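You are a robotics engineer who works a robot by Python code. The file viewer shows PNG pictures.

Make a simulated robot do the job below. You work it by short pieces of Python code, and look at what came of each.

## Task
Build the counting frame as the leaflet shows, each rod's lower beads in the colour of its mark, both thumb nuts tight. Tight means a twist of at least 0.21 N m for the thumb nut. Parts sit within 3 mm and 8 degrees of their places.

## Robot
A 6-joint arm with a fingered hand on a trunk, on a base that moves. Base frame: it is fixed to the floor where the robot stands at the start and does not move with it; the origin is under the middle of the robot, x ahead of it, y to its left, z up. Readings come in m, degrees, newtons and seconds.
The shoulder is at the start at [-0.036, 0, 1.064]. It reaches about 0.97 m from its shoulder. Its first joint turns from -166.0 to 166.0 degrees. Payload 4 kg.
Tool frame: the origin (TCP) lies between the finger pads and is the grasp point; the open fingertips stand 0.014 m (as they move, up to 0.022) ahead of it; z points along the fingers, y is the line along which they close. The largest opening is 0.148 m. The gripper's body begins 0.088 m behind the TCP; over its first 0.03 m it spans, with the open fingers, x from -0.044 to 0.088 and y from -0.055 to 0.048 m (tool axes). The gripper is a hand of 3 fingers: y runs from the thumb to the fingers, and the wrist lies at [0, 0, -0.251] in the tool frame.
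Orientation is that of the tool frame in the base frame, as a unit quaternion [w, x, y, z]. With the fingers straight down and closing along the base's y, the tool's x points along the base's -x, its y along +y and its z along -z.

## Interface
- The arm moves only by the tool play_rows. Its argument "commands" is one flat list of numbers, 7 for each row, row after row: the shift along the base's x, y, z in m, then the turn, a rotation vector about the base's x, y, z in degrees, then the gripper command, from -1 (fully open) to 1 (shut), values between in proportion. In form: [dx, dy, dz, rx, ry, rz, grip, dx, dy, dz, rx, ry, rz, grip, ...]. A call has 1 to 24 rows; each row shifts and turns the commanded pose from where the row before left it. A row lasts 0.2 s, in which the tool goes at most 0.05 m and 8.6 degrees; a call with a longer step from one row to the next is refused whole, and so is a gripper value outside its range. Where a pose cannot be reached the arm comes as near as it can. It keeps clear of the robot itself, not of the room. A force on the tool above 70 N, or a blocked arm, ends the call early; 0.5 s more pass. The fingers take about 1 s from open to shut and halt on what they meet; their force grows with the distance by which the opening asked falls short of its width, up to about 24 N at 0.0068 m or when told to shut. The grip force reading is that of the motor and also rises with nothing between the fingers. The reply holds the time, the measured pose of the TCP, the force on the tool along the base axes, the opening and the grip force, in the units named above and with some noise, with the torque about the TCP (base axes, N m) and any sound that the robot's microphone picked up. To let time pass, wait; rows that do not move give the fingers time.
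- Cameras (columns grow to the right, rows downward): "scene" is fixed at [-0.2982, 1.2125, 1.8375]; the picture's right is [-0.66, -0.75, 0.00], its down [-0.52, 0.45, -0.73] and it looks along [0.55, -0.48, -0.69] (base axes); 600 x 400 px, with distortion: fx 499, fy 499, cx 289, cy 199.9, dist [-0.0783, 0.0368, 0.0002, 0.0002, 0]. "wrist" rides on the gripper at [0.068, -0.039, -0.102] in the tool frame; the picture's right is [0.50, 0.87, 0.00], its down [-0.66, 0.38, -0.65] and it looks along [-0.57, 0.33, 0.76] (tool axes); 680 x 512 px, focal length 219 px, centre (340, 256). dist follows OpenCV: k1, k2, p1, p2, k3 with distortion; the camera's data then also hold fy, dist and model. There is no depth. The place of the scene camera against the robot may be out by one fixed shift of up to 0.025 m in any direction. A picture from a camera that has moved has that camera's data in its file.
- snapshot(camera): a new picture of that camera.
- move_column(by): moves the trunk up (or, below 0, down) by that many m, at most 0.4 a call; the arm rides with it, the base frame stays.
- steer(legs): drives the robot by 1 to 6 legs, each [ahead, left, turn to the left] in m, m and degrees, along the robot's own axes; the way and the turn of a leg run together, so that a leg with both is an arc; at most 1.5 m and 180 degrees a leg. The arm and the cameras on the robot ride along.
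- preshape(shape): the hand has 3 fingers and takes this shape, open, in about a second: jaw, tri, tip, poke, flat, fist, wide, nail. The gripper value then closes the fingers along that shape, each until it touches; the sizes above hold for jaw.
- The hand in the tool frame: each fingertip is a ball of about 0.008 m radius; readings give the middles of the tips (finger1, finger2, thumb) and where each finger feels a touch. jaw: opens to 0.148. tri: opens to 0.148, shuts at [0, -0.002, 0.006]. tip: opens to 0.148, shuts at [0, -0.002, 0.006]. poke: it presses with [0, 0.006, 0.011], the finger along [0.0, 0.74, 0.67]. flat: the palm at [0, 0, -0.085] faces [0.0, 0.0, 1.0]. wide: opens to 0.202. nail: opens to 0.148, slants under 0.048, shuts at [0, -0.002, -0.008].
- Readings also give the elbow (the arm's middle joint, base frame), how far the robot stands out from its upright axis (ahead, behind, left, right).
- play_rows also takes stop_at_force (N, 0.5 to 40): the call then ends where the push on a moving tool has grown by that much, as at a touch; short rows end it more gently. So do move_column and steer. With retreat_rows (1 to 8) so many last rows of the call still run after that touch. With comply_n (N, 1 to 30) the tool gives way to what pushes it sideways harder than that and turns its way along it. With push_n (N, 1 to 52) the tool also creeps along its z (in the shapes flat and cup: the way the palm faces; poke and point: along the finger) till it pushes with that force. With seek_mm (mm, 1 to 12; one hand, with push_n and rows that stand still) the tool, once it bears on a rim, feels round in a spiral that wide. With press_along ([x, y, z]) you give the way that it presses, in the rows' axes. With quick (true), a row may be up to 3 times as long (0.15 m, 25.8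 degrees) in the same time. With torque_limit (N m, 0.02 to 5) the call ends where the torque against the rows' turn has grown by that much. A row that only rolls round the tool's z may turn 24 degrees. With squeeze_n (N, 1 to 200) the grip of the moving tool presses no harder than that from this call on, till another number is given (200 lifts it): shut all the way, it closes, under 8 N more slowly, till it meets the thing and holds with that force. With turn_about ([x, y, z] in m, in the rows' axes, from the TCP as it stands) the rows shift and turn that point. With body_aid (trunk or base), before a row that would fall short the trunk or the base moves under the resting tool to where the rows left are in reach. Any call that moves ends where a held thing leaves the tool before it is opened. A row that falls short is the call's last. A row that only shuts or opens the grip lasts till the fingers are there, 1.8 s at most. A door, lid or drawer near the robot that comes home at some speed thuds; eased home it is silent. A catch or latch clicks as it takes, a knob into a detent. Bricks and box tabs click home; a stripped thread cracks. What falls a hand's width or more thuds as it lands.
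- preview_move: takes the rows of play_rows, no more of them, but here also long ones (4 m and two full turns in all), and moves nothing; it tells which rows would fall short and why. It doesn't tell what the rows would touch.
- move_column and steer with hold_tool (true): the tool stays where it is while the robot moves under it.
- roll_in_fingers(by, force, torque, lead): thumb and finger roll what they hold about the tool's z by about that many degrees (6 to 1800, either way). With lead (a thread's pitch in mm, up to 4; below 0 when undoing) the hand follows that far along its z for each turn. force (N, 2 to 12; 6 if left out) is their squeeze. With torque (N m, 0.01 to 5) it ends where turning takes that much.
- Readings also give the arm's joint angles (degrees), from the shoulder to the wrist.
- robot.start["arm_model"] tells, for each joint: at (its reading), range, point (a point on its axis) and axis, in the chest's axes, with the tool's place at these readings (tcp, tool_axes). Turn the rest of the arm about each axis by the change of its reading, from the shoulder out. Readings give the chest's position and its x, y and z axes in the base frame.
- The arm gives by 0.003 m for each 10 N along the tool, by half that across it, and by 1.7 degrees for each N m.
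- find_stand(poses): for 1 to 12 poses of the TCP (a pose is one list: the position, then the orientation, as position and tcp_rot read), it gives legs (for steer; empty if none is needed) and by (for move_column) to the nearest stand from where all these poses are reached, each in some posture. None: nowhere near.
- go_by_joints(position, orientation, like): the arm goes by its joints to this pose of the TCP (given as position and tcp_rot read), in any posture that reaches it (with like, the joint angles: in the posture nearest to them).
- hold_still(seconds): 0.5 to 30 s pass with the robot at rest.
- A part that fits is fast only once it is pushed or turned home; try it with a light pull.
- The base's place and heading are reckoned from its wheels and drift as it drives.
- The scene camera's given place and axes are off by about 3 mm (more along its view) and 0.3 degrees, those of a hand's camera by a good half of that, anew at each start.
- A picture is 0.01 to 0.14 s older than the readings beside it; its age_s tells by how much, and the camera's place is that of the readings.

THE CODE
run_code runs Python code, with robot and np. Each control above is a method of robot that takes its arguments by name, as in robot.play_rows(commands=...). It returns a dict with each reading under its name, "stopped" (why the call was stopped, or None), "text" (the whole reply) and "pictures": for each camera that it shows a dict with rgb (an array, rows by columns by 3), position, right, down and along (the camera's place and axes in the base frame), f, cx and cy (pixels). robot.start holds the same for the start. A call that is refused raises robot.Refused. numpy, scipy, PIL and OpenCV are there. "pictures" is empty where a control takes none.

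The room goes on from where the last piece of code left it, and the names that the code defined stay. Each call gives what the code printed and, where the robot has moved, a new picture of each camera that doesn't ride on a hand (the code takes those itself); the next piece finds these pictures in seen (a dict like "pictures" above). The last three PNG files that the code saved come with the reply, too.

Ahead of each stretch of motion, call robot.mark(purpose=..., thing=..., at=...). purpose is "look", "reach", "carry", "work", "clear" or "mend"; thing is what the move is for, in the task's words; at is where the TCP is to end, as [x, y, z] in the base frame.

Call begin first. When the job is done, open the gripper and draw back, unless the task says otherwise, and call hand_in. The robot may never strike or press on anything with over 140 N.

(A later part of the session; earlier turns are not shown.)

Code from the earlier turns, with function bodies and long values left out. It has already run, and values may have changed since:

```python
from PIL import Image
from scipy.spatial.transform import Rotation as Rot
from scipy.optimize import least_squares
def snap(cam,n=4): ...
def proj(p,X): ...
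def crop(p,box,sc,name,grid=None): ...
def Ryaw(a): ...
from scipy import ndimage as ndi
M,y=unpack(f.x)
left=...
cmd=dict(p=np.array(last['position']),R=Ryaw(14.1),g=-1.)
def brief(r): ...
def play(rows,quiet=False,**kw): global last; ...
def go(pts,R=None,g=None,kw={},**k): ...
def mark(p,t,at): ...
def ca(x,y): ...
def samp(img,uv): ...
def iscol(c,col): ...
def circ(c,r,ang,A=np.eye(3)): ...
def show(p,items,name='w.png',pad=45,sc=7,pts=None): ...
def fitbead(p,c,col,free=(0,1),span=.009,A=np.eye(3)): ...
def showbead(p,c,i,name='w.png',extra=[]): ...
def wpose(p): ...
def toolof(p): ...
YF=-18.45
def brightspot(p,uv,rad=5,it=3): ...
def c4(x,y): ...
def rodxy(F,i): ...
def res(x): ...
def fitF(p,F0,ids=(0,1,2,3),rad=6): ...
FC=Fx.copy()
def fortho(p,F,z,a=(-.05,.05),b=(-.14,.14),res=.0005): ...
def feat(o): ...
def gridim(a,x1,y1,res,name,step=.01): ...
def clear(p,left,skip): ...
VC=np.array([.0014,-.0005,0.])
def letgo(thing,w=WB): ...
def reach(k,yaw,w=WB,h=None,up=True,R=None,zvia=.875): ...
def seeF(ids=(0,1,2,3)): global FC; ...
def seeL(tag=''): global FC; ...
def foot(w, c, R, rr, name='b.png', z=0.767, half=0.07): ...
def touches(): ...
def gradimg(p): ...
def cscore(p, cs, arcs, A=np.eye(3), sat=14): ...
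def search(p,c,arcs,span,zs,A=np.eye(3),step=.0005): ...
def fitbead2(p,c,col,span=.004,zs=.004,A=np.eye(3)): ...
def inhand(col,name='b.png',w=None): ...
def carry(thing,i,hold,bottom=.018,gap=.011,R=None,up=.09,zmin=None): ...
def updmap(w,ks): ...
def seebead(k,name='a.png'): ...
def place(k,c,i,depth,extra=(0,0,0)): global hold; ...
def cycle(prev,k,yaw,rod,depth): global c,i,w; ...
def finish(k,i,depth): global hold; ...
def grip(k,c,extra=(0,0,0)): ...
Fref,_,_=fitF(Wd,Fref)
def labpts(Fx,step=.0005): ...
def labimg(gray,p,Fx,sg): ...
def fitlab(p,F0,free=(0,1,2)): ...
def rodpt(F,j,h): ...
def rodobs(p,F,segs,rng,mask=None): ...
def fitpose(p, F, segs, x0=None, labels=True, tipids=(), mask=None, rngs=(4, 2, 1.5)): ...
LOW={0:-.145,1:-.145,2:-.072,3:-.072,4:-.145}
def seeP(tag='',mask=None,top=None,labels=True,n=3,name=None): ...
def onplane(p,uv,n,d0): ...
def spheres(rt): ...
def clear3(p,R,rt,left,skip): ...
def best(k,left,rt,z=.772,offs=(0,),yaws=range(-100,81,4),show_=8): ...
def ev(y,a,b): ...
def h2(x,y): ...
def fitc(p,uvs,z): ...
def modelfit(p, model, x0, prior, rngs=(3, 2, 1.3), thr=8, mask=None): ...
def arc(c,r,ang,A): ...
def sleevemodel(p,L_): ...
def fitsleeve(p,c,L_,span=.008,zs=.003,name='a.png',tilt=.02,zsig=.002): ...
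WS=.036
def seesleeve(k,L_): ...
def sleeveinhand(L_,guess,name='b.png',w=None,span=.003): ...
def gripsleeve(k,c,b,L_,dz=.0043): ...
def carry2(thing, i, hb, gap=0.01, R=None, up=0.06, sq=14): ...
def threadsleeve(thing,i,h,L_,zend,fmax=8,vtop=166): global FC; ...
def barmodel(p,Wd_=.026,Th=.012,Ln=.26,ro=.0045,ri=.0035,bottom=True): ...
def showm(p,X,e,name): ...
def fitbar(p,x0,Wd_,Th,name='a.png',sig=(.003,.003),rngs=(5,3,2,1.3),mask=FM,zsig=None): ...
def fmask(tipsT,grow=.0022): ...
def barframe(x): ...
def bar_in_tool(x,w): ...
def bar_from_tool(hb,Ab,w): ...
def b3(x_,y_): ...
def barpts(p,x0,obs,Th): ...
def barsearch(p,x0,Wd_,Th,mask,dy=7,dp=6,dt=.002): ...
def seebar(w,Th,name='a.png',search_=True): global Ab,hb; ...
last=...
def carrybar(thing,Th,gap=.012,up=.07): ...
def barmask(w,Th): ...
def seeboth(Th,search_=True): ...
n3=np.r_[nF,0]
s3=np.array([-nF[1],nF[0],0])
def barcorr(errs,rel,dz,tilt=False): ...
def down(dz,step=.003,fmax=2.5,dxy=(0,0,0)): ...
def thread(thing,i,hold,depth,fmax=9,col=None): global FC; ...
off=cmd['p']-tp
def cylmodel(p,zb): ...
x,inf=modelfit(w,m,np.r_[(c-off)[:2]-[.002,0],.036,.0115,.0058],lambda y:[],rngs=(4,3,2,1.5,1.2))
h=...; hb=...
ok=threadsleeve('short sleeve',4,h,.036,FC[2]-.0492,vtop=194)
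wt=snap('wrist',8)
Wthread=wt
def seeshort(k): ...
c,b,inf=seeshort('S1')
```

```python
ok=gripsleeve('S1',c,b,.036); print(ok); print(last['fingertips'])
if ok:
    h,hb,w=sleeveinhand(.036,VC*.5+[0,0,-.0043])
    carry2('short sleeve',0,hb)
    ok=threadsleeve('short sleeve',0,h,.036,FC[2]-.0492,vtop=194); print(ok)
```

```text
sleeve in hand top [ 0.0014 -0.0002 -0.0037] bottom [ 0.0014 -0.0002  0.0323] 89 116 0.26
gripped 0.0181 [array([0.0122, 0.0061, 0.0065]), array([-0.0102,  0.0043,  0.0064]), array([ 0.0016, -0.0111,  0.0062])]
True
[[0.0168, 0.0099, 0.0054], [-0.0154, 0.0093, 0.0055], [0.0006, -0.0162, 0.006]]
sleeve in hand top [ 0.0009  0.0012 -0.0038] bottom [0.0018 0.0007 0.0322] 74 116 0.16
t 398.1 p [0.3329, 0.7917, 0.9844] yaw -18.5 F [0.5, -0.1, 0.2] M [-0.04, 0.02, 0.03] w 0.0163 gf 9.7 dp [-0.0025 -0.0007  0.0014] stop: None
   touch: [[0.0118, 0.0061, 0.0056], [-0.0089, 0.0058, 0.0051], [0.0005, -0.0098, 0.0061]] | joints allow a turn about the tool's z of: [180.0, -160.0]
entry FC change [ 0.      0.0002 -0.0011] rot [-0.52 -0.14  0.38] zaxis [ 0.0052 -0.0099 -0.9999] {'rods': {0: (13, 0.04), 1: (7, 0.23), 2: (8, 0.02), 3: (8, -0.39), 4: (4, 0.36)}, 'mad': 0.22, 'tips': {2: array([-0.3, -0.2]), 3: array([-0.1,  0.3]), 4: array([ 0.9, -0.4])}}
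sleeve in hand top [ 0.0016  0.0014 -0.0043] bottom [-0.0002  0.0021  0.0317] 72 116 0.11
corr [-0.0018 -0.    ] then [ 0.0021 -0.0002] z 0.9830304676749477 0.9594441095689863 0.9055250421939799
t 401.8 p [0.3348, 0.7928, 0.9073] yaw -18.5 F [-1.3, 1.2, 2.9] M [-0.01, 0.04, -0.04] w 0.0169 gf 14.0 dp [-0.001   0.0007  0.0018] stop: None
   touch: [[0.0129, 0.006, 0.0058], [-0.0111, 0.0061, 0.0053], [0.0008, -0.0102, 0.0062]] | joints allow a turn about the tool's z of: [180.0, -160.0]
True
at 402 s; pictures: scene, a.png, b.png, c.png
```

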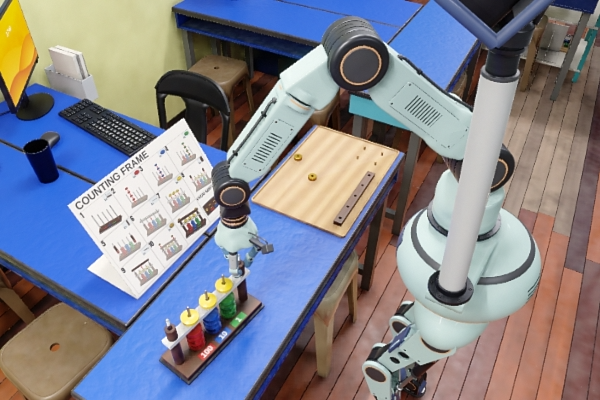

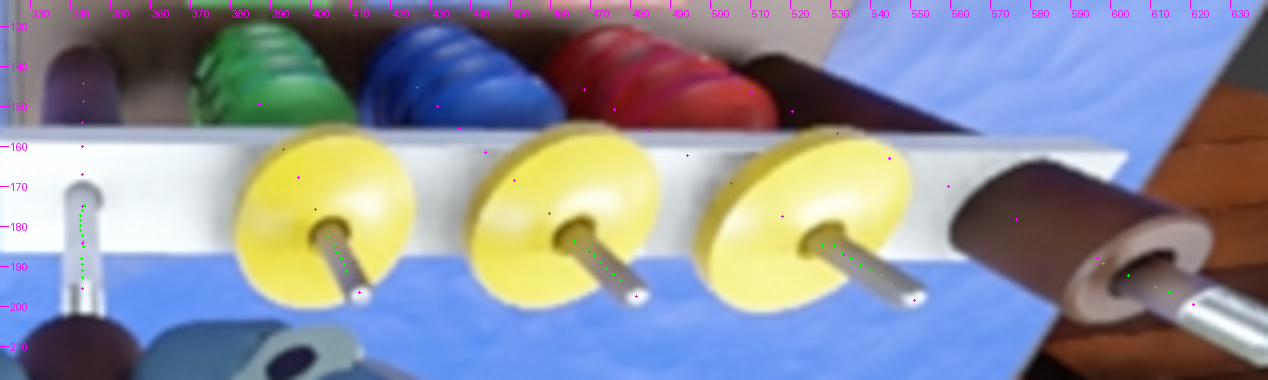

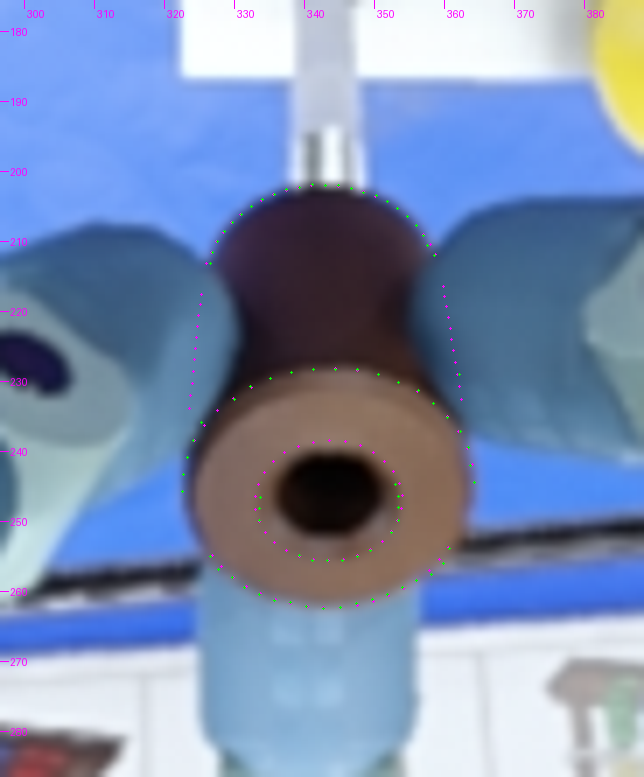

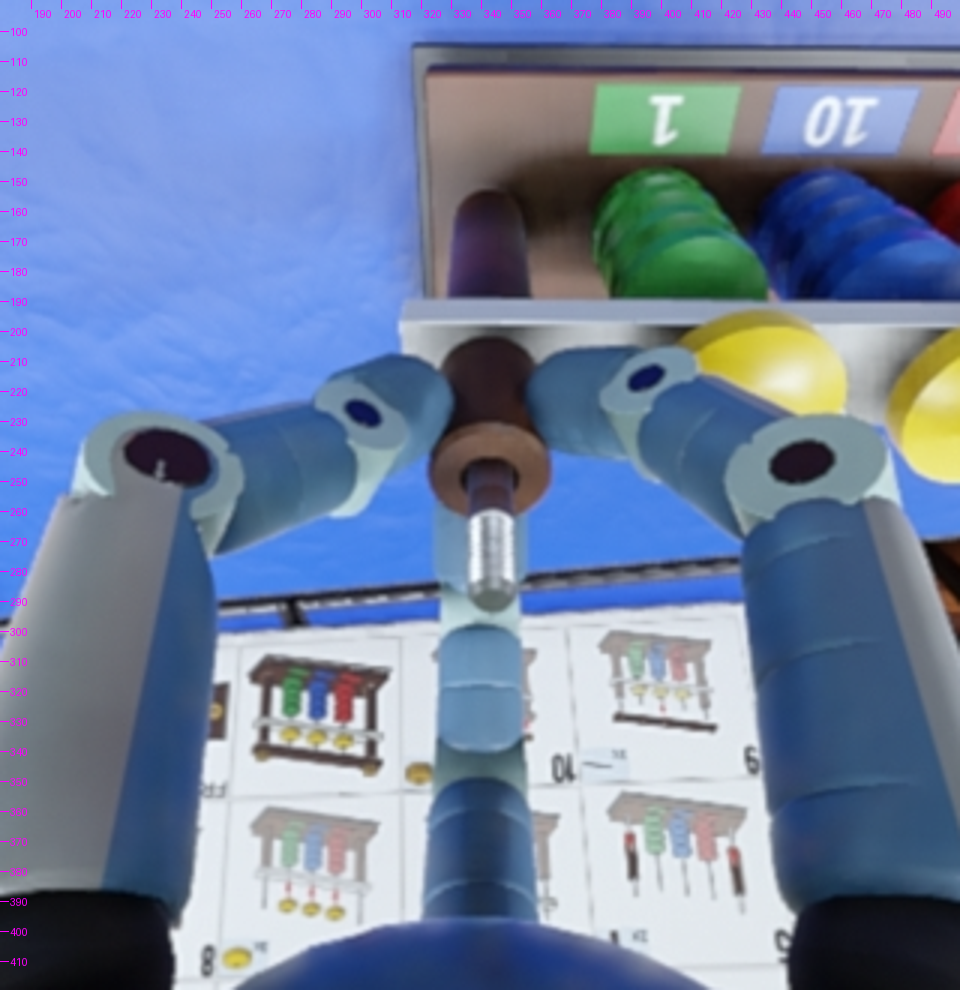

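```python
wt=snap('wrist',12); crop(wt,(315,235,375,300),14,'b.png',5); Wthread0=wt
tp,tR=toolof(wt)
def threadprof(wt,xy):
    tp,tR=toolof(wt); v=wt['position'][:2]-xy; a0=np.arctan2(v[1],v[0]); zs=np.arange(0,.04,.0001)+tp[2]
    P=[samp(wt['rgb'].astype(float),proj(wt,np.c_[np.tile(xy+.004*np.array([np.cos(a0+a),np.sin(a0+a)]),(len(zs),1)),zs])).mean(1) for a in np.linspace(-.8,.8,9)]
    return zs-tp[2],np.mean(P,0)
import matplotlib
```

```text
Traceback (most recent call last):
  File "code102", line 7, in <module>
    import matplotlib
ModuleNotFoundError: No module named 'matplotlib'
at 402 s; pictures: b.png
```

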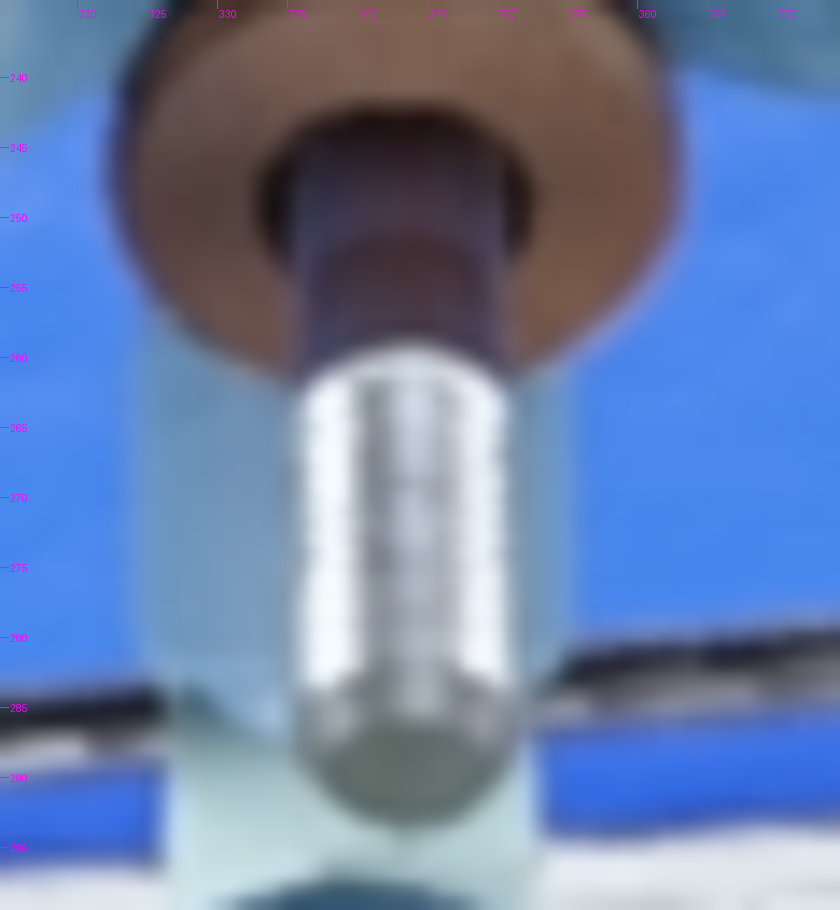

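```python
for wt,uv in((Wthread0,(343.4,289.5)),(Wthread,(345.4,291.3))):
    tp,tR=toolof(wt); v0=tp+tR@np.array([.0008,.0006,0])
    f=least_squares(lambda y:np.r_[proj(wt,y)[0]-uv,((y-v0)[:2]@(wt['position']-v0)[:2])*1e5],v0+[0,0,.035]); tip=f.x; print('tip rel tool',tR.T@(tip-tp))
    v=wt['position'][:2]-tip[:2]; a0=np.arctan2(v[1],v[0]); zs=np.arange(-.024,.001,.0001)
    g=wt['rgb'].astype(float).mean(2); P=[]
    for a in np.linspace(-1.2,1.2,25):
        q=proj(wt,np.c_[np.tile(tip[:2]+.004*np.array([np.cos(a0+a),np.sin(a0+a)]),(len(zs),1)),tip[2]+zs]); P.append(ndi.map_coordinates(g,[q[:,1],q[:,0]],order=3))
    P=np.array(P); print(P.mean(0)[::10].round())
    sel=(zs>-.015)&(zs<-.003); D=(P-ndi.gaussian_filter1d(P,12,axis=1))[:,sel]
    print([(p_,round(float(np.abs((D*np.hanning(sel.sum())*np.exp(2j*np.pi*zs[sel]*1000/p_)).sum(1)).mean()),1)) for p_ in (.8,1,1.1,1.25,1.4,1.5,1.6,1.75,2,2.25,2.5,3)])
```

```text
tip rel tool [ 0.0011  0.0013 -0.0352]
[ 68.  63.  62.  65.  69.  73.  75. 110. 191. 213. 204. 205. 202. 200. 197. 195. 198. 199. 199. 201. 202. 202. 200. 162. 146.]
[(0.8, 0.2), (1, 2.3), (1.1, 5.4), (1.25, 15.9), (1.4, 27.1), (1.5, 33.0), (1.6, 32.9), (1.75, 26.7), (2, 33.5), (2.25, 47.1), (2.5, 57.1), (3, 62.8)]
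tip rel tool [ 0.0015  0.0021 -0.0363]
[ 56.  60.  64.  66.  68.  71.  73.  79. 141. 202. 199. 196. 196. 196. 196. 194. 194. 190. 192. 189. 189. 193. 188. 159. 145.]
[(0.8, 0.2), (1, 2.5), (1.1, 5.0), (1.25, 10.3), (1.4, 17.1), (1.5, 22.6), (1.6, 22.4), (1.75, 19.6), (2, 42.4), (2.25, 45.3), (2.5, 43.4), (3, 46.2)]
at 402 s; pictures: none, as the robot has not moved
```

```python
an=np.radians(19.2); nT=np.array([np.cos(an),np.sin(an),0]); M['T']=np.r_[(np.array([.411,.2993,0])-.007*nT)[:2],.7705]
print(clear3(np.r_[M['T'][:2],.771],Ryaw(-10.8),.0315,left,'T'))
LOW[0]=LOW[4]=-.011
letgo('short sleeve',WS); reach('T',-10.8,w=.045,h=.806)
w=snap('wrist',3); tp,tR=toolof(w); off=cmd['p']-tp; zt=tp[2]+.7557-last['position'][2]
mk=fmask(last['fingertips'],-.001); x0=np.r_[(np.array([.411,.2993,0])-off)[:2],zt+.015,an,0,0]
x=barsearch(w,x0,.026,.015,mk,dy=2,dp=0,dt=.005); x,inf=fitbar(w,x,.026,.015,mask=mk); print(x[:3]+off,zt,off); Image.fromarray(w['rgb']).save('b.png')
```

```text
(np.float64(9.5), 'rim')
t 406.6 p [0.4016, 0.298, 0.8083] yaw -10.7 F [-0.6, 0.4, -0.8] M [-0.01, 0.03, 0.0] w 0.0432 gf 0.0 dp [-0.0028  0.001   0.0023] stop: None
   joints allow a turn about the tool's z of: [290.0, -70.0]
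bar [0.4103 0.2986 0.7705] [19.26  0.12 -0.13] 91 0.25 holes [3, 0, 16, 0, 5]
[0.413  0.2995 0.767 ] 0.7568455470263404 [ 0.0027  0.0009 -0.0034]
at 407 s; pictures: scene, a.png, b.png
```

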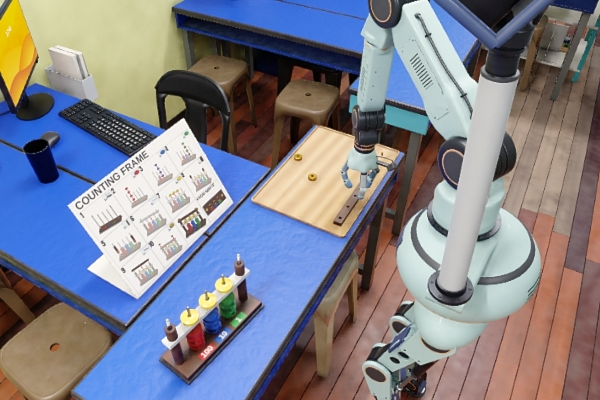

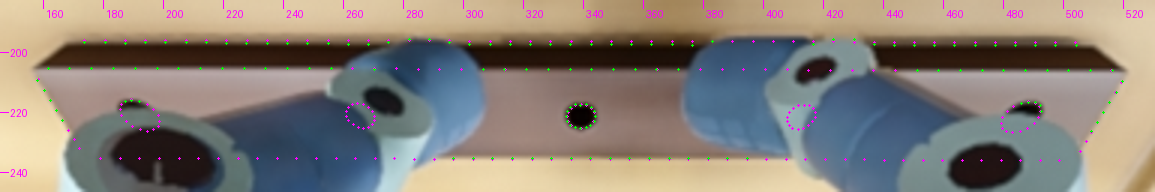

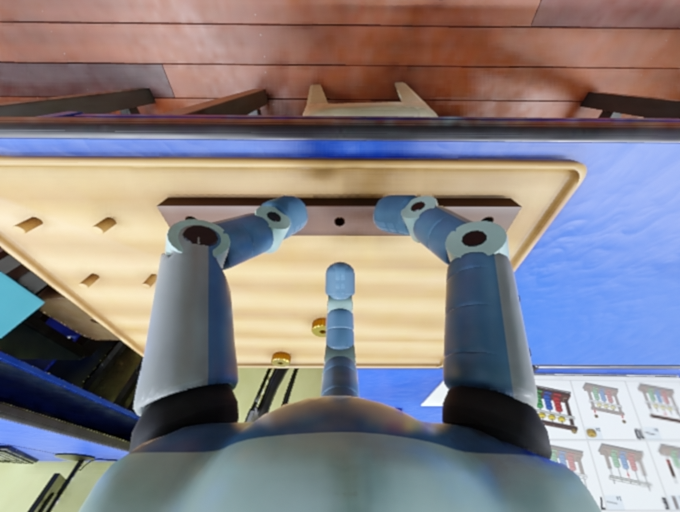

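```python
TH=.014; xb=x.copy(); cT=x[:3]+off; an=x[3]; nT=np.array([np.cos(an),np.sin(an),0]); sT=np.array([-nT[1],nT[0],0])
print(last['fingertips'])
T=cT-.0077*nT; mark('reach','top rail',np.r_[T[:2],.770])
go([np.r_[T[:2],.797],np.r_[T[:2],.7875]],v=.01,rad=.004,ramp=1.5,kw=dict(stop_at_force=3))
w=snap('wrist',3); tp,tR=toolof(w); off=cmd['p']-tp; mk=fmask(last['fingertips'],-.001)
x=barsearch(w,np.r_[cT-off,an,0,0],.026,TH,mk,dy=1,dp=0,dt=.003); x,inf=fitbar(w,x,.026,TH,mask=mk); d=x[:3]-tp; print('n,s,z',d@nT,d@sT,d[2], 'tips n',[ (tR@np.array(t))@nT for t in last['fingertips']],'s',[ (tR@np.array(t))@sT for t in last['fingertips']])
```

```text
[[0.0263, 0.0152, 0.0066], [-0.0265, 0.015, 0.0058], [-0.0001, -0.0298, 0.006]]
t 407.8 p [0.402, 0.2988, 0.7897] yaw -10.7 F [-0.8, 0.2, 0.2] M [0.0, -0.03, 0.01] w 0.0432 gf 0.1 dp [-0.0037  0.0018  0.0022] stop: None
   joints allow a turn about the tool's z of: [320.0, -60.0]
bar [0.4106 0.2994 0.7702] [19.26  0.05 -1.39] 78 0.18 holes [0, 0, 16, 0, 0]
n,s,z 0.007808854854745914 -0.0009663556922311354 -0.019346201939961505 tips n [np.float64(-0.015268814639879483), np.float64(0.03043957075058698), np.float64(-0.014738046836724961)] s [np.float64(0.02628256321453843), np.float64(-0.00014650031075201), np.float64(-0.025888867467397284)]
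at 408 s; pictures: scene, a.png
```

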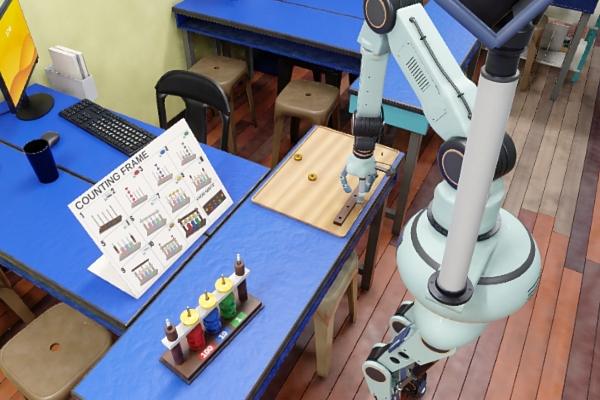

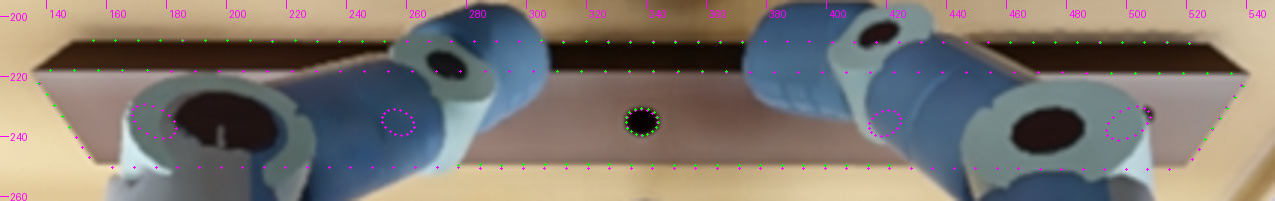

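```python
down(.0195,step=.004,fmax=2.5,dxy=-.0009*sT)
print(last['position'])
if last['position'][2]<.7735:
    play([[0,0,0,0,0,0,1]],squeeze_n=5,quiet=True); play([[0,0,0,0,0,0,1]]*3); print(last['fingertips'])
    w=snap('wrist',3); hb,Ab=bar_in_tool(x,w); x,inf=seebar(w,TH)
```

```text
t 409.6 p [0.4041, 0.2963, 0.7708] yaw -10.4 F [0.1, 1.3, 0.1] M [0.04, -0.03, -0.02] w 0.0433 gf 0.0 dp [-0.0019  0.0002  0.0022] stop: stopped in row 5: the force on the tool changed by as much as was asked; the commanded pose now lies on the row's line, as far along as the tool got
   joints allow a turn about the tool's z of: [360.0, -40.0] | stopped in row 5: the force on the tool changed by as much as was asked; the commanded pose now lies on the row's line, as far along as the tool got
[0.4041, 0.2963, 0.7708]
t 411.2 p [0.4029, 0.2963, 0.7697] yaw -10.6 F [0.0, 0.3, 0.0] M [0.03, -0.06, 0.04] w 0.0305 gf 5.1 dp [-0.0031  0.0002  0.0011] stop: None
   mean force: [-0.08, -0.48, 0.03] | touch: [[0.0121, 0.0123, 0.005], [-0.019, 0.0114, 0.0067], [-0.0044, -0.0168, 0.005]] | joints allow a turn about the tool's z of: [360.0, -40.0]
[[0.0177, 0.0084, 0.0053], [-0.023, 0.0128, 0.0056], [-0.0001, -0.0201, 0.0052]]
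bar [0.4115 0.298  0.7716] [20.18  0.04  2.5 ] 93 0.13 holes [7, 0, 14, 0, 16]
  in tool [-0.0068  0.0049  0.0004]
at 411 s; pictures: scene, a.png
```

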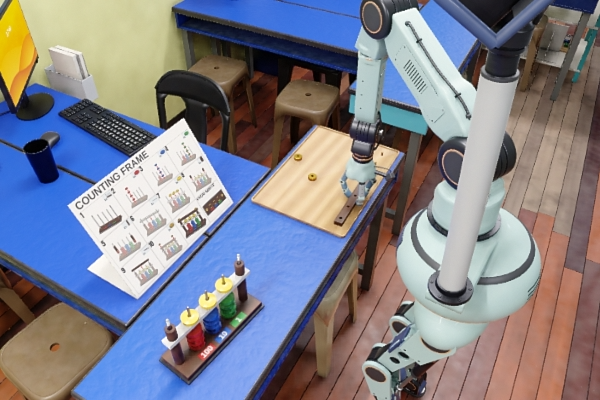

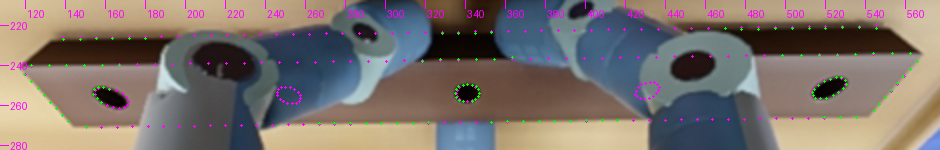

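```python
left.discard('T'); mark('carry','top rail',[.312,.902,.97])
go([cmd['p']+[0,0,.02]],v=.008,ramp=2); w=snap('wrist',3); x,inf=seebar(w,TH); print(last['fingertips'])
```

```text
t 412.4 p [0.4045, 0.2983, 0.7904] yaw -10.7 F [0.1, -0.4, -1.1] M [0.0, -0.02, -0.01] w 0.0292 gf 5.3 dp [-0.0015  0.0022  0.0018] stop: None
   touch: [[0.0121, 0.0101, 0.0048], [-0.0185, 0.0116, 0.0056], [-0.0051, -0.0168, 0.0051]] | joints allow a turn about the tool's z of: [310.0, -60.0]
bar [0.4118 0.3004 0.791 ] [21.23 -0.36  3.34] 93 0.15 holes [6, 0, 15, 0, 16]
  in tool [-0.007   0.0046  0.0009]
[[0.0173, 0.0063, 0.0049], [-0.0232, 0.0139, 0.0071], [-0.0001, -0.0201, 0.0052]]
at 412 s; pictures: scene, a.png
```

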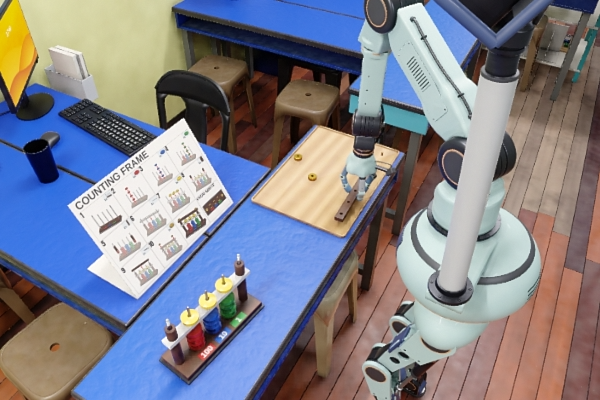

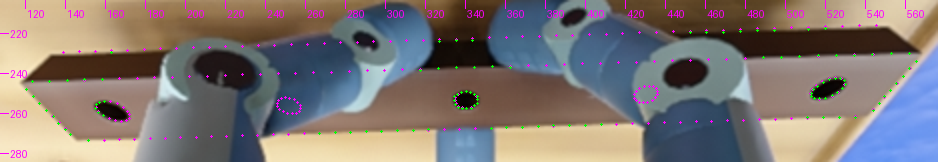

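```python
x2=x.copy(); x2[5]=np.radians(1.8); hb,Ab=bar_in_tool(x2,w)
carrybar('top rail',TH,gap=.012,up=.06); print(last['fingertips'])
errs,A,rel,q=seeboth(TH)
```

```text
t 417.3 p [0.3005, 0.9012, 0.9684] yaw -20.5 F [-0.1, -0.3, -1.0] M [-0.01, -0.01, 0.02] w 0.0291 gf 4.9 dp [-0.0026  0.0014  0.0021] stop: None
   touch: [[0.0107, 0.0096, 0.0049], [-0.0193, 0.0112, 0.0057], [-0.005, -0.0167, 0.0048]] | joints allow a turn about the tool's z of: [170.0, -170.0]
[[0.0161, 0.0075, 0.0052], [-0.0242, 0.0127, 0.0051], [-0.0001, -0.0201, 0.0052]]
bar [0.3103 0.9003 0.9694] [10.65  0.28  0.07] 86 0.22 holes [7, 0, 16, 0, 16]
  in tool [-0.0075  0.0042  0.0004]
 FC change [ 0.001  -0.0002  0.0017] rot [-0.08  0.07  0.22] zaxis [ 0.0393  0.0201 -0.999 ] {'rods': {0: (1, 0.3), 1: (7, -0.3), 2: (8, 0.2), 3: (3, -0.6), 4: (3, 1.1)}, 'mad': 0.3, 'tips': {2: array([-6.1,  7.5])}}
hole - tip (n,s,z) mm: [[-2.6, 0.0, 10.4], [-2.2, 0.0, 28.4], [-1.7, 0.0, 28.6], [-1.3, 0.0, 28.8], [-0.9, 0.0, 11.2]] roll -0.2
at 417 s; pictures: scene, b.png, a.png
```

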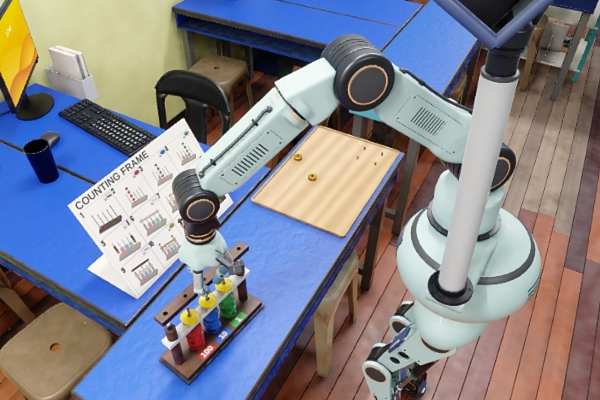

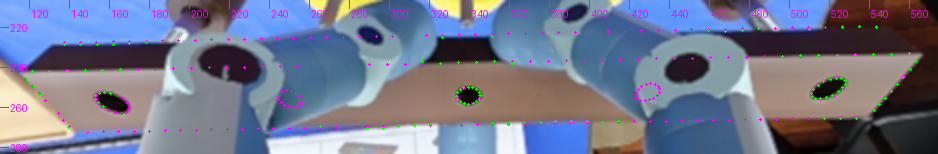

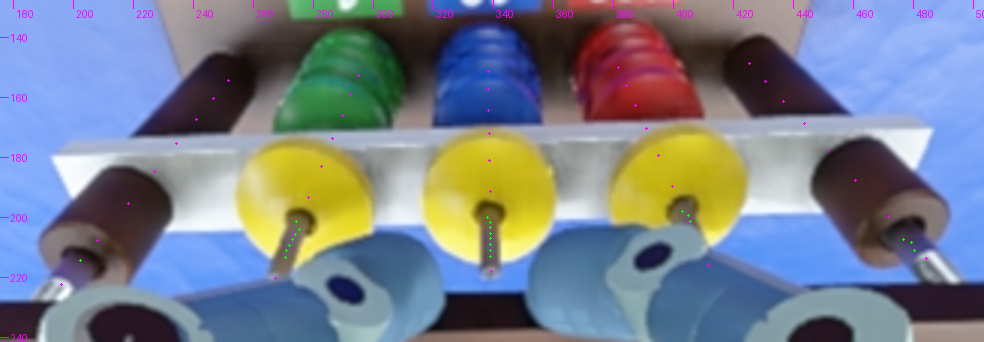

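```python
def framemodel(p):
    def m(x):
        A=Rot.from_euler('z',x[3]).as_matrix(); ex,ey,ez=A.T; c=x[:3]; cb=c-ez*.0496; parts=[]
        t=np.r_[np.linspace(-.127,.127,50)][:,None]; s=np.linspace(-.01,.01,8)[:,None]
        tt=t[(np.abs(np.abs(t[:,0])-.055)>.026)&(np.abs(t[:,0])>.026)&(np.abs(np.abs(t[:,0])-.11)>.014)]
        parts+=[(cb-ex*.013-ez*.012+t*ey,np.tile(ey,(len(t),1)))]
        for sg in(-1,1):
            parts+=[(cb+sg*ey*.13+s*ex,np.tile(ex,(8,1)))]
            cs=c+sg*ey*.11-ez*.0136; v=p['position']-cs; a0=np.arctan2(v[1],v[0]); I=np.eye(3); da=np.arccos(.012/np.hypot(v[0],v[1])); hs=np.linspace(.005,.03,8)
            parts+=[arc(cs-ez*.001,.012,a0+np.linspace(-1.4,1.4,12),I),arc(cs-ez*.035,.012,a0+np.linspace(-1.2,1.2,12),I)]
            for s2 in(-1,1): parts.append((circ(cs,.012,np.array([a0+s2*da]),I)-hs[:,None]*ez,np.tile(ez,(8,1))))
            da=np.arccos(.004/np.hypot(v[0],v[1])); hs=np.linspace(.006,.028,10)
            for s2 in(-1,1): parts.append((circ(cs,.004,np.array([a0+s2*da]),I)+hs[:,None]*ez,np.tile(ez,(10,1))))
        for j in(-1,0,1):
            cs=c+j*ey*.055; v=p['position']-cs; a0=np.arctan2(v[1],v[0]); da=np.arccos(.0025/np.hypot(v[0],v[1])); hs=np.linspace(.003,.026,8)
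            for s2 in(-1,1): parts.append((circ(cs,.0025,np.array([a0+s2*da]),np.eye(3))-hs[:,None]*ez,np.tile(ez,(8,1))))
        X=np.vstack([q_[0] for q_ in parts]); return X,np.vstack([q_[1] for q_ in parts]),np.ones(len(X))
    return m
def crossframe(q,mask,name='a.png'):
    m=framemodel(q); x,inf=modelfit(q,m,Fref,lambda y:[(y[2]-Fref[2])/.002*.3],rngs=(2.5,1.5,1.2),mask=mask)
    d=x-Fref; print('frame cross-check n,s,z mm',round(d[:3]@n3*1000,1),round(d[:3]@s3*1000,1),round(d[2]*1000,1),'yaw',np.degrees(d[3]).round(2),inf['n'],inf['med']); showm(q,m(x)[0],inf['e'],name); return x
xf=crossframe(q,barmask(q,TH)); crop(q,(150,150,350,290),6,'b.png',10); crop(q,(330,150,530,290),6,'c.png',10)
print(proj(q,np.array([np.r_[rodxy(Fref,j),Fref[2]] for j in range(5)])))
```

```text
frame cross-check n,s,z mm 0.3 -0.2 0.7 yaw -0.07 116 0.24
[[196.0196 222.3307]
 [267.4138 220.2232]
 [339.2824 218.1017]
 [411.6302 215.9661]
 [484.4619 213.8162]]
at 417 s; pictures: a.png, b.png, c.png
```

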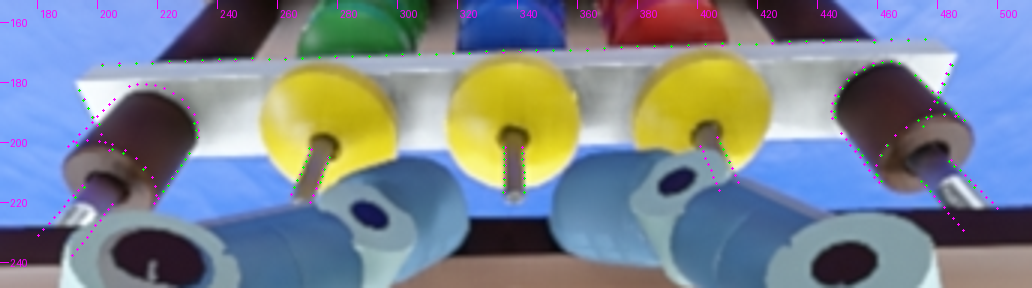

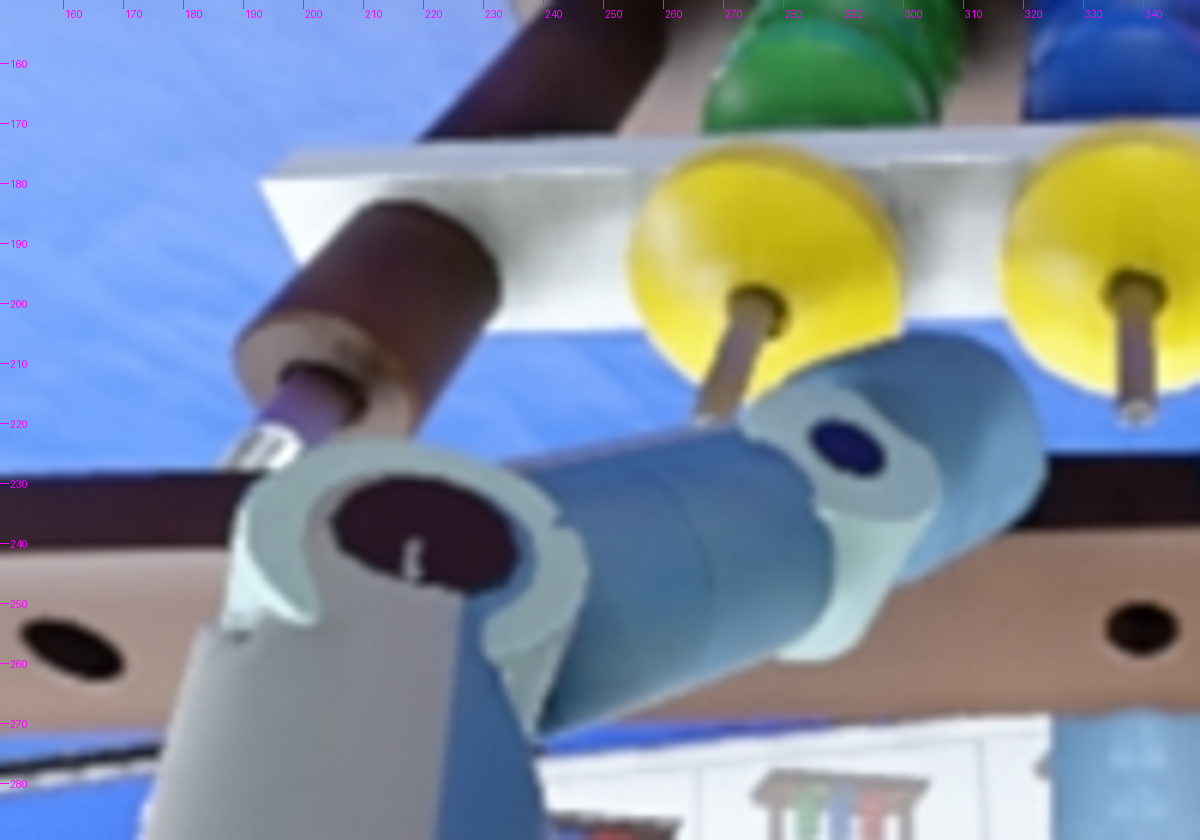

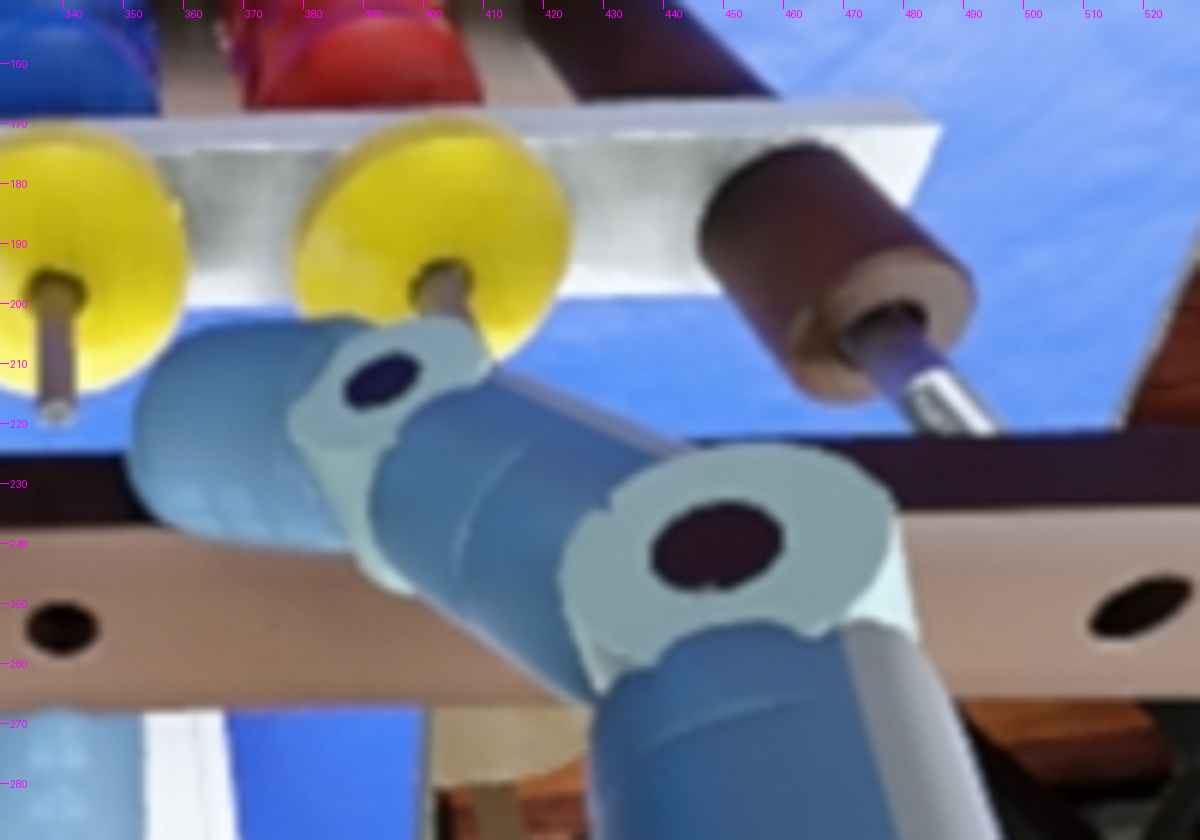

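```python
row=barcorr(errs,rel,-.0068); print(row); mark('work','top rail',[cmd['p'][0]+row[0],cmd['p'][1]+row[1],FC[2]-.0136+TH])
play([np.r_[row*.6,1],np.r_[row*.4,1]],stop_at_force=3)
errs,A,rel,q=seeboth(TH,False); xf=crossframe(q,barmask(q,TH))
```

```text
[ 0.0017  0.0003 -0.0068  0.      0.      0.4494]
t 418.0 p [0.3014, 0.9003, 0.9607] yaw -20.0 F [-0.1, -0.2, -0.5] M [0.03, 0.02, 0.04] w 0.0296 gf 4.4 dp [-0.0034  0.0003  0.0012] stop: None
   touch: [[0.0106, 0.0107, 0.005], [-0.0192, 0.0106, 0.0064], [-0.0048, -0.0175, 0.0049]] | joints allow a turn about the tool's z of: [170.0, -170.0]
bar [0.3101 0.9015 0.9605] [10.58  1.11  0.93] 94 0.2 holes [7, 0, 16, 0, 16]
  in tool [-0.0078  0.0042  0.0003]
 FC change [ 0.0012 -0.0009  0.0024] rot [-0.16 -0.02  0.31] zaxis [ 0.0399  0.0187 -0.9991] {'rods': {1: (5, -0.3), 2: (8, 0.1), 4: (2, 0.25)}, 'mad': 0.2, 'tips': {}}
hole - tip (n,s,z) mm: [[-0.9, 0.8, 1.5], [-0.5, 0.8, 20.2], [-0.1, 0.8, 21.1], [0.4, 0.8, 22.0], [0.8, 0.8, 5.1]] roll -0.9
frame cross-check n,s,z mm -0.0 0.2 1.0 yaw 0.08 108 0.26
at 418 s; pictures: scene, b.png, a.png
```

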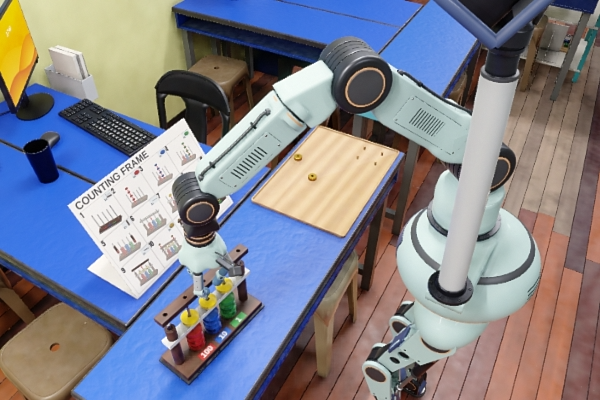

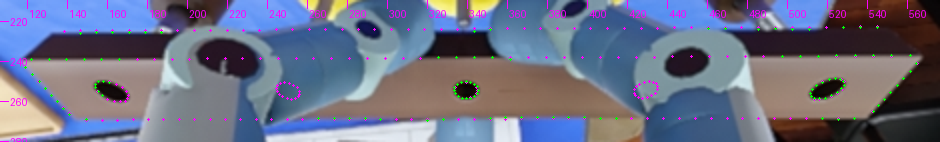

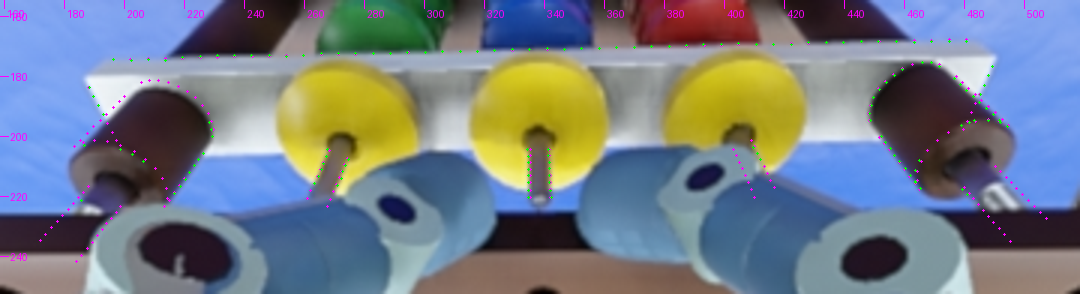

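```python
row=barcorr(errs,rel,-.0005); row[:2]+=.0002*s3[:2]; print(row)
xy=cmd['p'][:2]+row[:2]; dzb=cmd['p'][2]-last['position'][2]
play([np.r_[row,1]]+[[0,0,-.003,0,0,0,1]]*4,stop_at_force=2.5)
if last['stopped']: cmd['p']=np.r_[xy,last['position'][2]+dzb]
errs,A,rel,q=seeboth(TH,True); print(last['fingertips'])
```

```text
[ 0.0002 -0.0007 -0.0005  0.      0.      0.4458]
t 419.4 p [0.3021, 0.9009, 0.9486] yaw -19.5 F [0.7, -0.1, -1.1] M [-0.02, -0.02, 0.01] w 0.0296 gf 5.1 dp [-0.0029  0.0015  0.0016] stop: None
   touch: [[0.0108, 0.0111, 0.0051], [-0.0194, 0.0104, 0.0058], [-0.0046, -0.0176, 0.0049]] | joints allow a turn about the tool's z of: [170.0, -170.0]
bar [0.3113 0.9004 0.9507] [11.13  0.67  1.14] 98 0.18 holes [8, 0, 16, 0, 16]
  in tool [-0.0079  0.0043  0.0005]
 FC change [ 0.0007 -0.0006  0.0017] rot [-0.17  0.11  0.31] zaxis [ 0.0371  0.0196 -0.9991] {'rods': {1: (1, -0.35), 2: (5, 0.2)}, 'mad': 0.26, 'tips': {}}
hole - tip (n,s,z) mm: [[0.7, -0.3, -9.6], [0.6, -0.3, 8.7], [0.5, -0.3, 9.2], [0.4, -0.3, 9.7], [0.3, -0.3, -7.6]] roll -1.3
[[0.0158, 0.0072, 0.0041], [-0.0242, 0.0127, 0.0051], [-0.0001, -0.0201, 0.0052]]
at 419 s; pictures: scene, b.png, a.png
```

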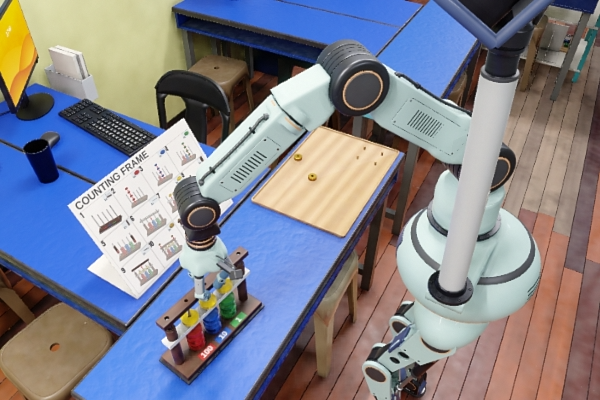

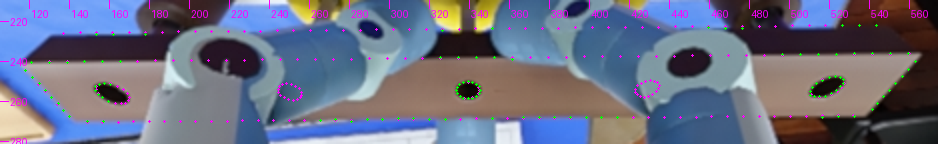

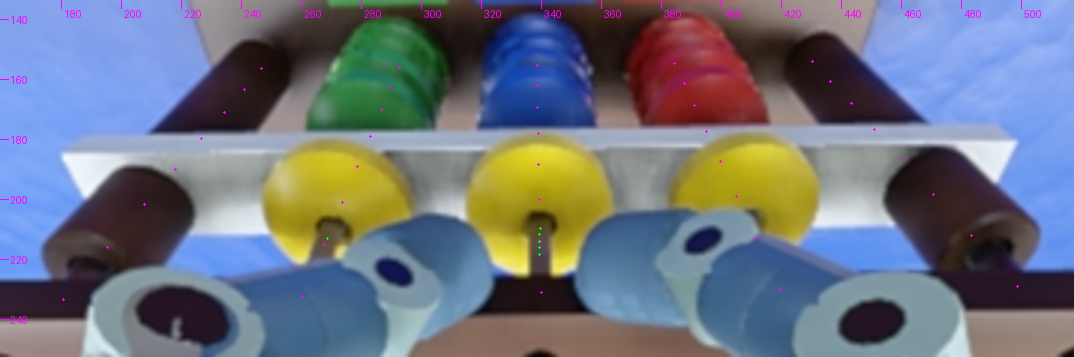

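```python
down(.0245,step=.004,fmax=2.5,dxy=-.0002*n3)
errs,A,rel,q=seeboth(TH,True); print(last['fingertips']); crop(q,(100,110,580,310),3,'c.png',20)
```

```text
t 421.2 p [0.3018, 0.9007, 0.9328] yaw -19.5 F [0.1, 0.3, -0.2] M [-0.01, 0.02, 0.01] w 0.0296 gf 4.9 dp [-0.003   0.0014  0.0016] stop: stopped in row 6: the force on the tool changed by as much as was asked; the commanded pose now lies on the row's line, as far along as the tool got
   touch: [[0.0098, 0.011, 0.0047], [-0.0199, 0.01, 0.0055], [-0.0055, -0.0162, 0.0051]] | joints allow a turn about the tool's z of: [170.0, -170.0] | stopped in row 6: the force on the tool changed by as much as was asked; the commanded pose now lies on the row's line, as far along as the tool got
bar [0.3107 0.9018 0.9341] [11.   -3.39  1.21] 81 0.23 holes [4, 0, 16, 0, 8]
  in tool [-0.0079  0.0044 -0.0001]
Traceback (most recent call last):
  File "code49", line 41, in fitpose
    f=least_squares(lambda z:rs(z-1),x+1,x_scale=.001,diff_step=2e-5,loss='soft_l1',f_scale=.7); x=f.x-1
  File "code49", line 41, in <lambda>
    f=least_squares(lambda z:rs(z-1),x+1,x_scale=.001,diff_step=2e-5,loss='soft_l1',f_scale=.7); x=f.x-1
                             ~~^^^^^
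  File "code49", line 37, in rs
    q=adj(p,y); r=[((proj(q,X)-e)*n).sum(1)/.35/1.5,y[3:]/.005,(y[:3]-x[:3])/.02]
                     ~~~~^^^^^
  File "code2", line 22, in proj
    c=(X-p['position'])@camR(p)
       ~^~~~~~~~~~~~~~
ValueError: operands could not be broadcast together with shapes (1,0) (3,)
at 421 s; pictures: scene, b.png
```

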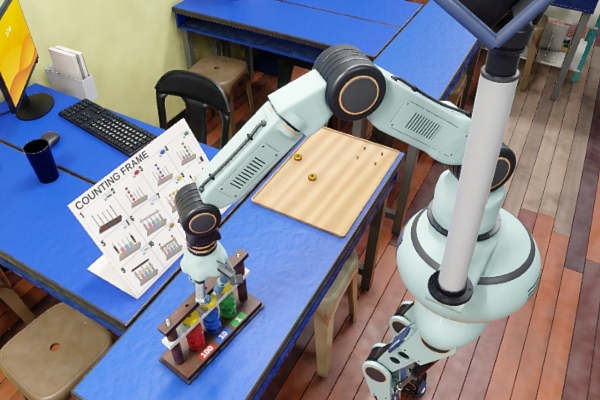

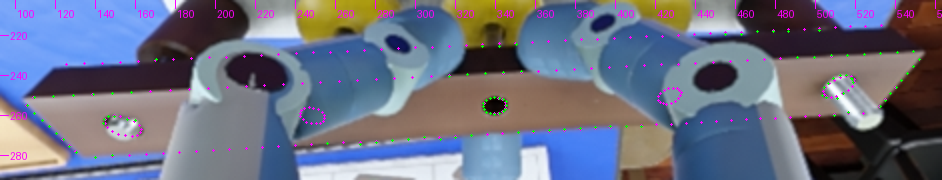

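```python
w=snap('wrist',6); crop(w,(90,170,340,300),5,'a.png',10); crop(w,(330,170,580,300),5,'b.png',10)
s=snap('scene',6); crop(s,(140,220,280,390),6,'c.png',10)
x,inf=seebar(w,TH,'d.png',False); tp,tR=toolof(w)
crop(w,(90,170,340,300),5,'a.png',10); crop(w,(330,170,580,300),5,'b.png',10); crop(s,(140,220,280,390),6,'c.png',10)
```

```text
bar [0.3107 0.9018 0.9341] [11.02 -3.39  1.17] 81 0.3 holes [5, 0, 16, 0, 8]
  in tool [-0.0079  0.0044 -0.0001]
at 421 s; pictures: a.png, b.png, c.png
```

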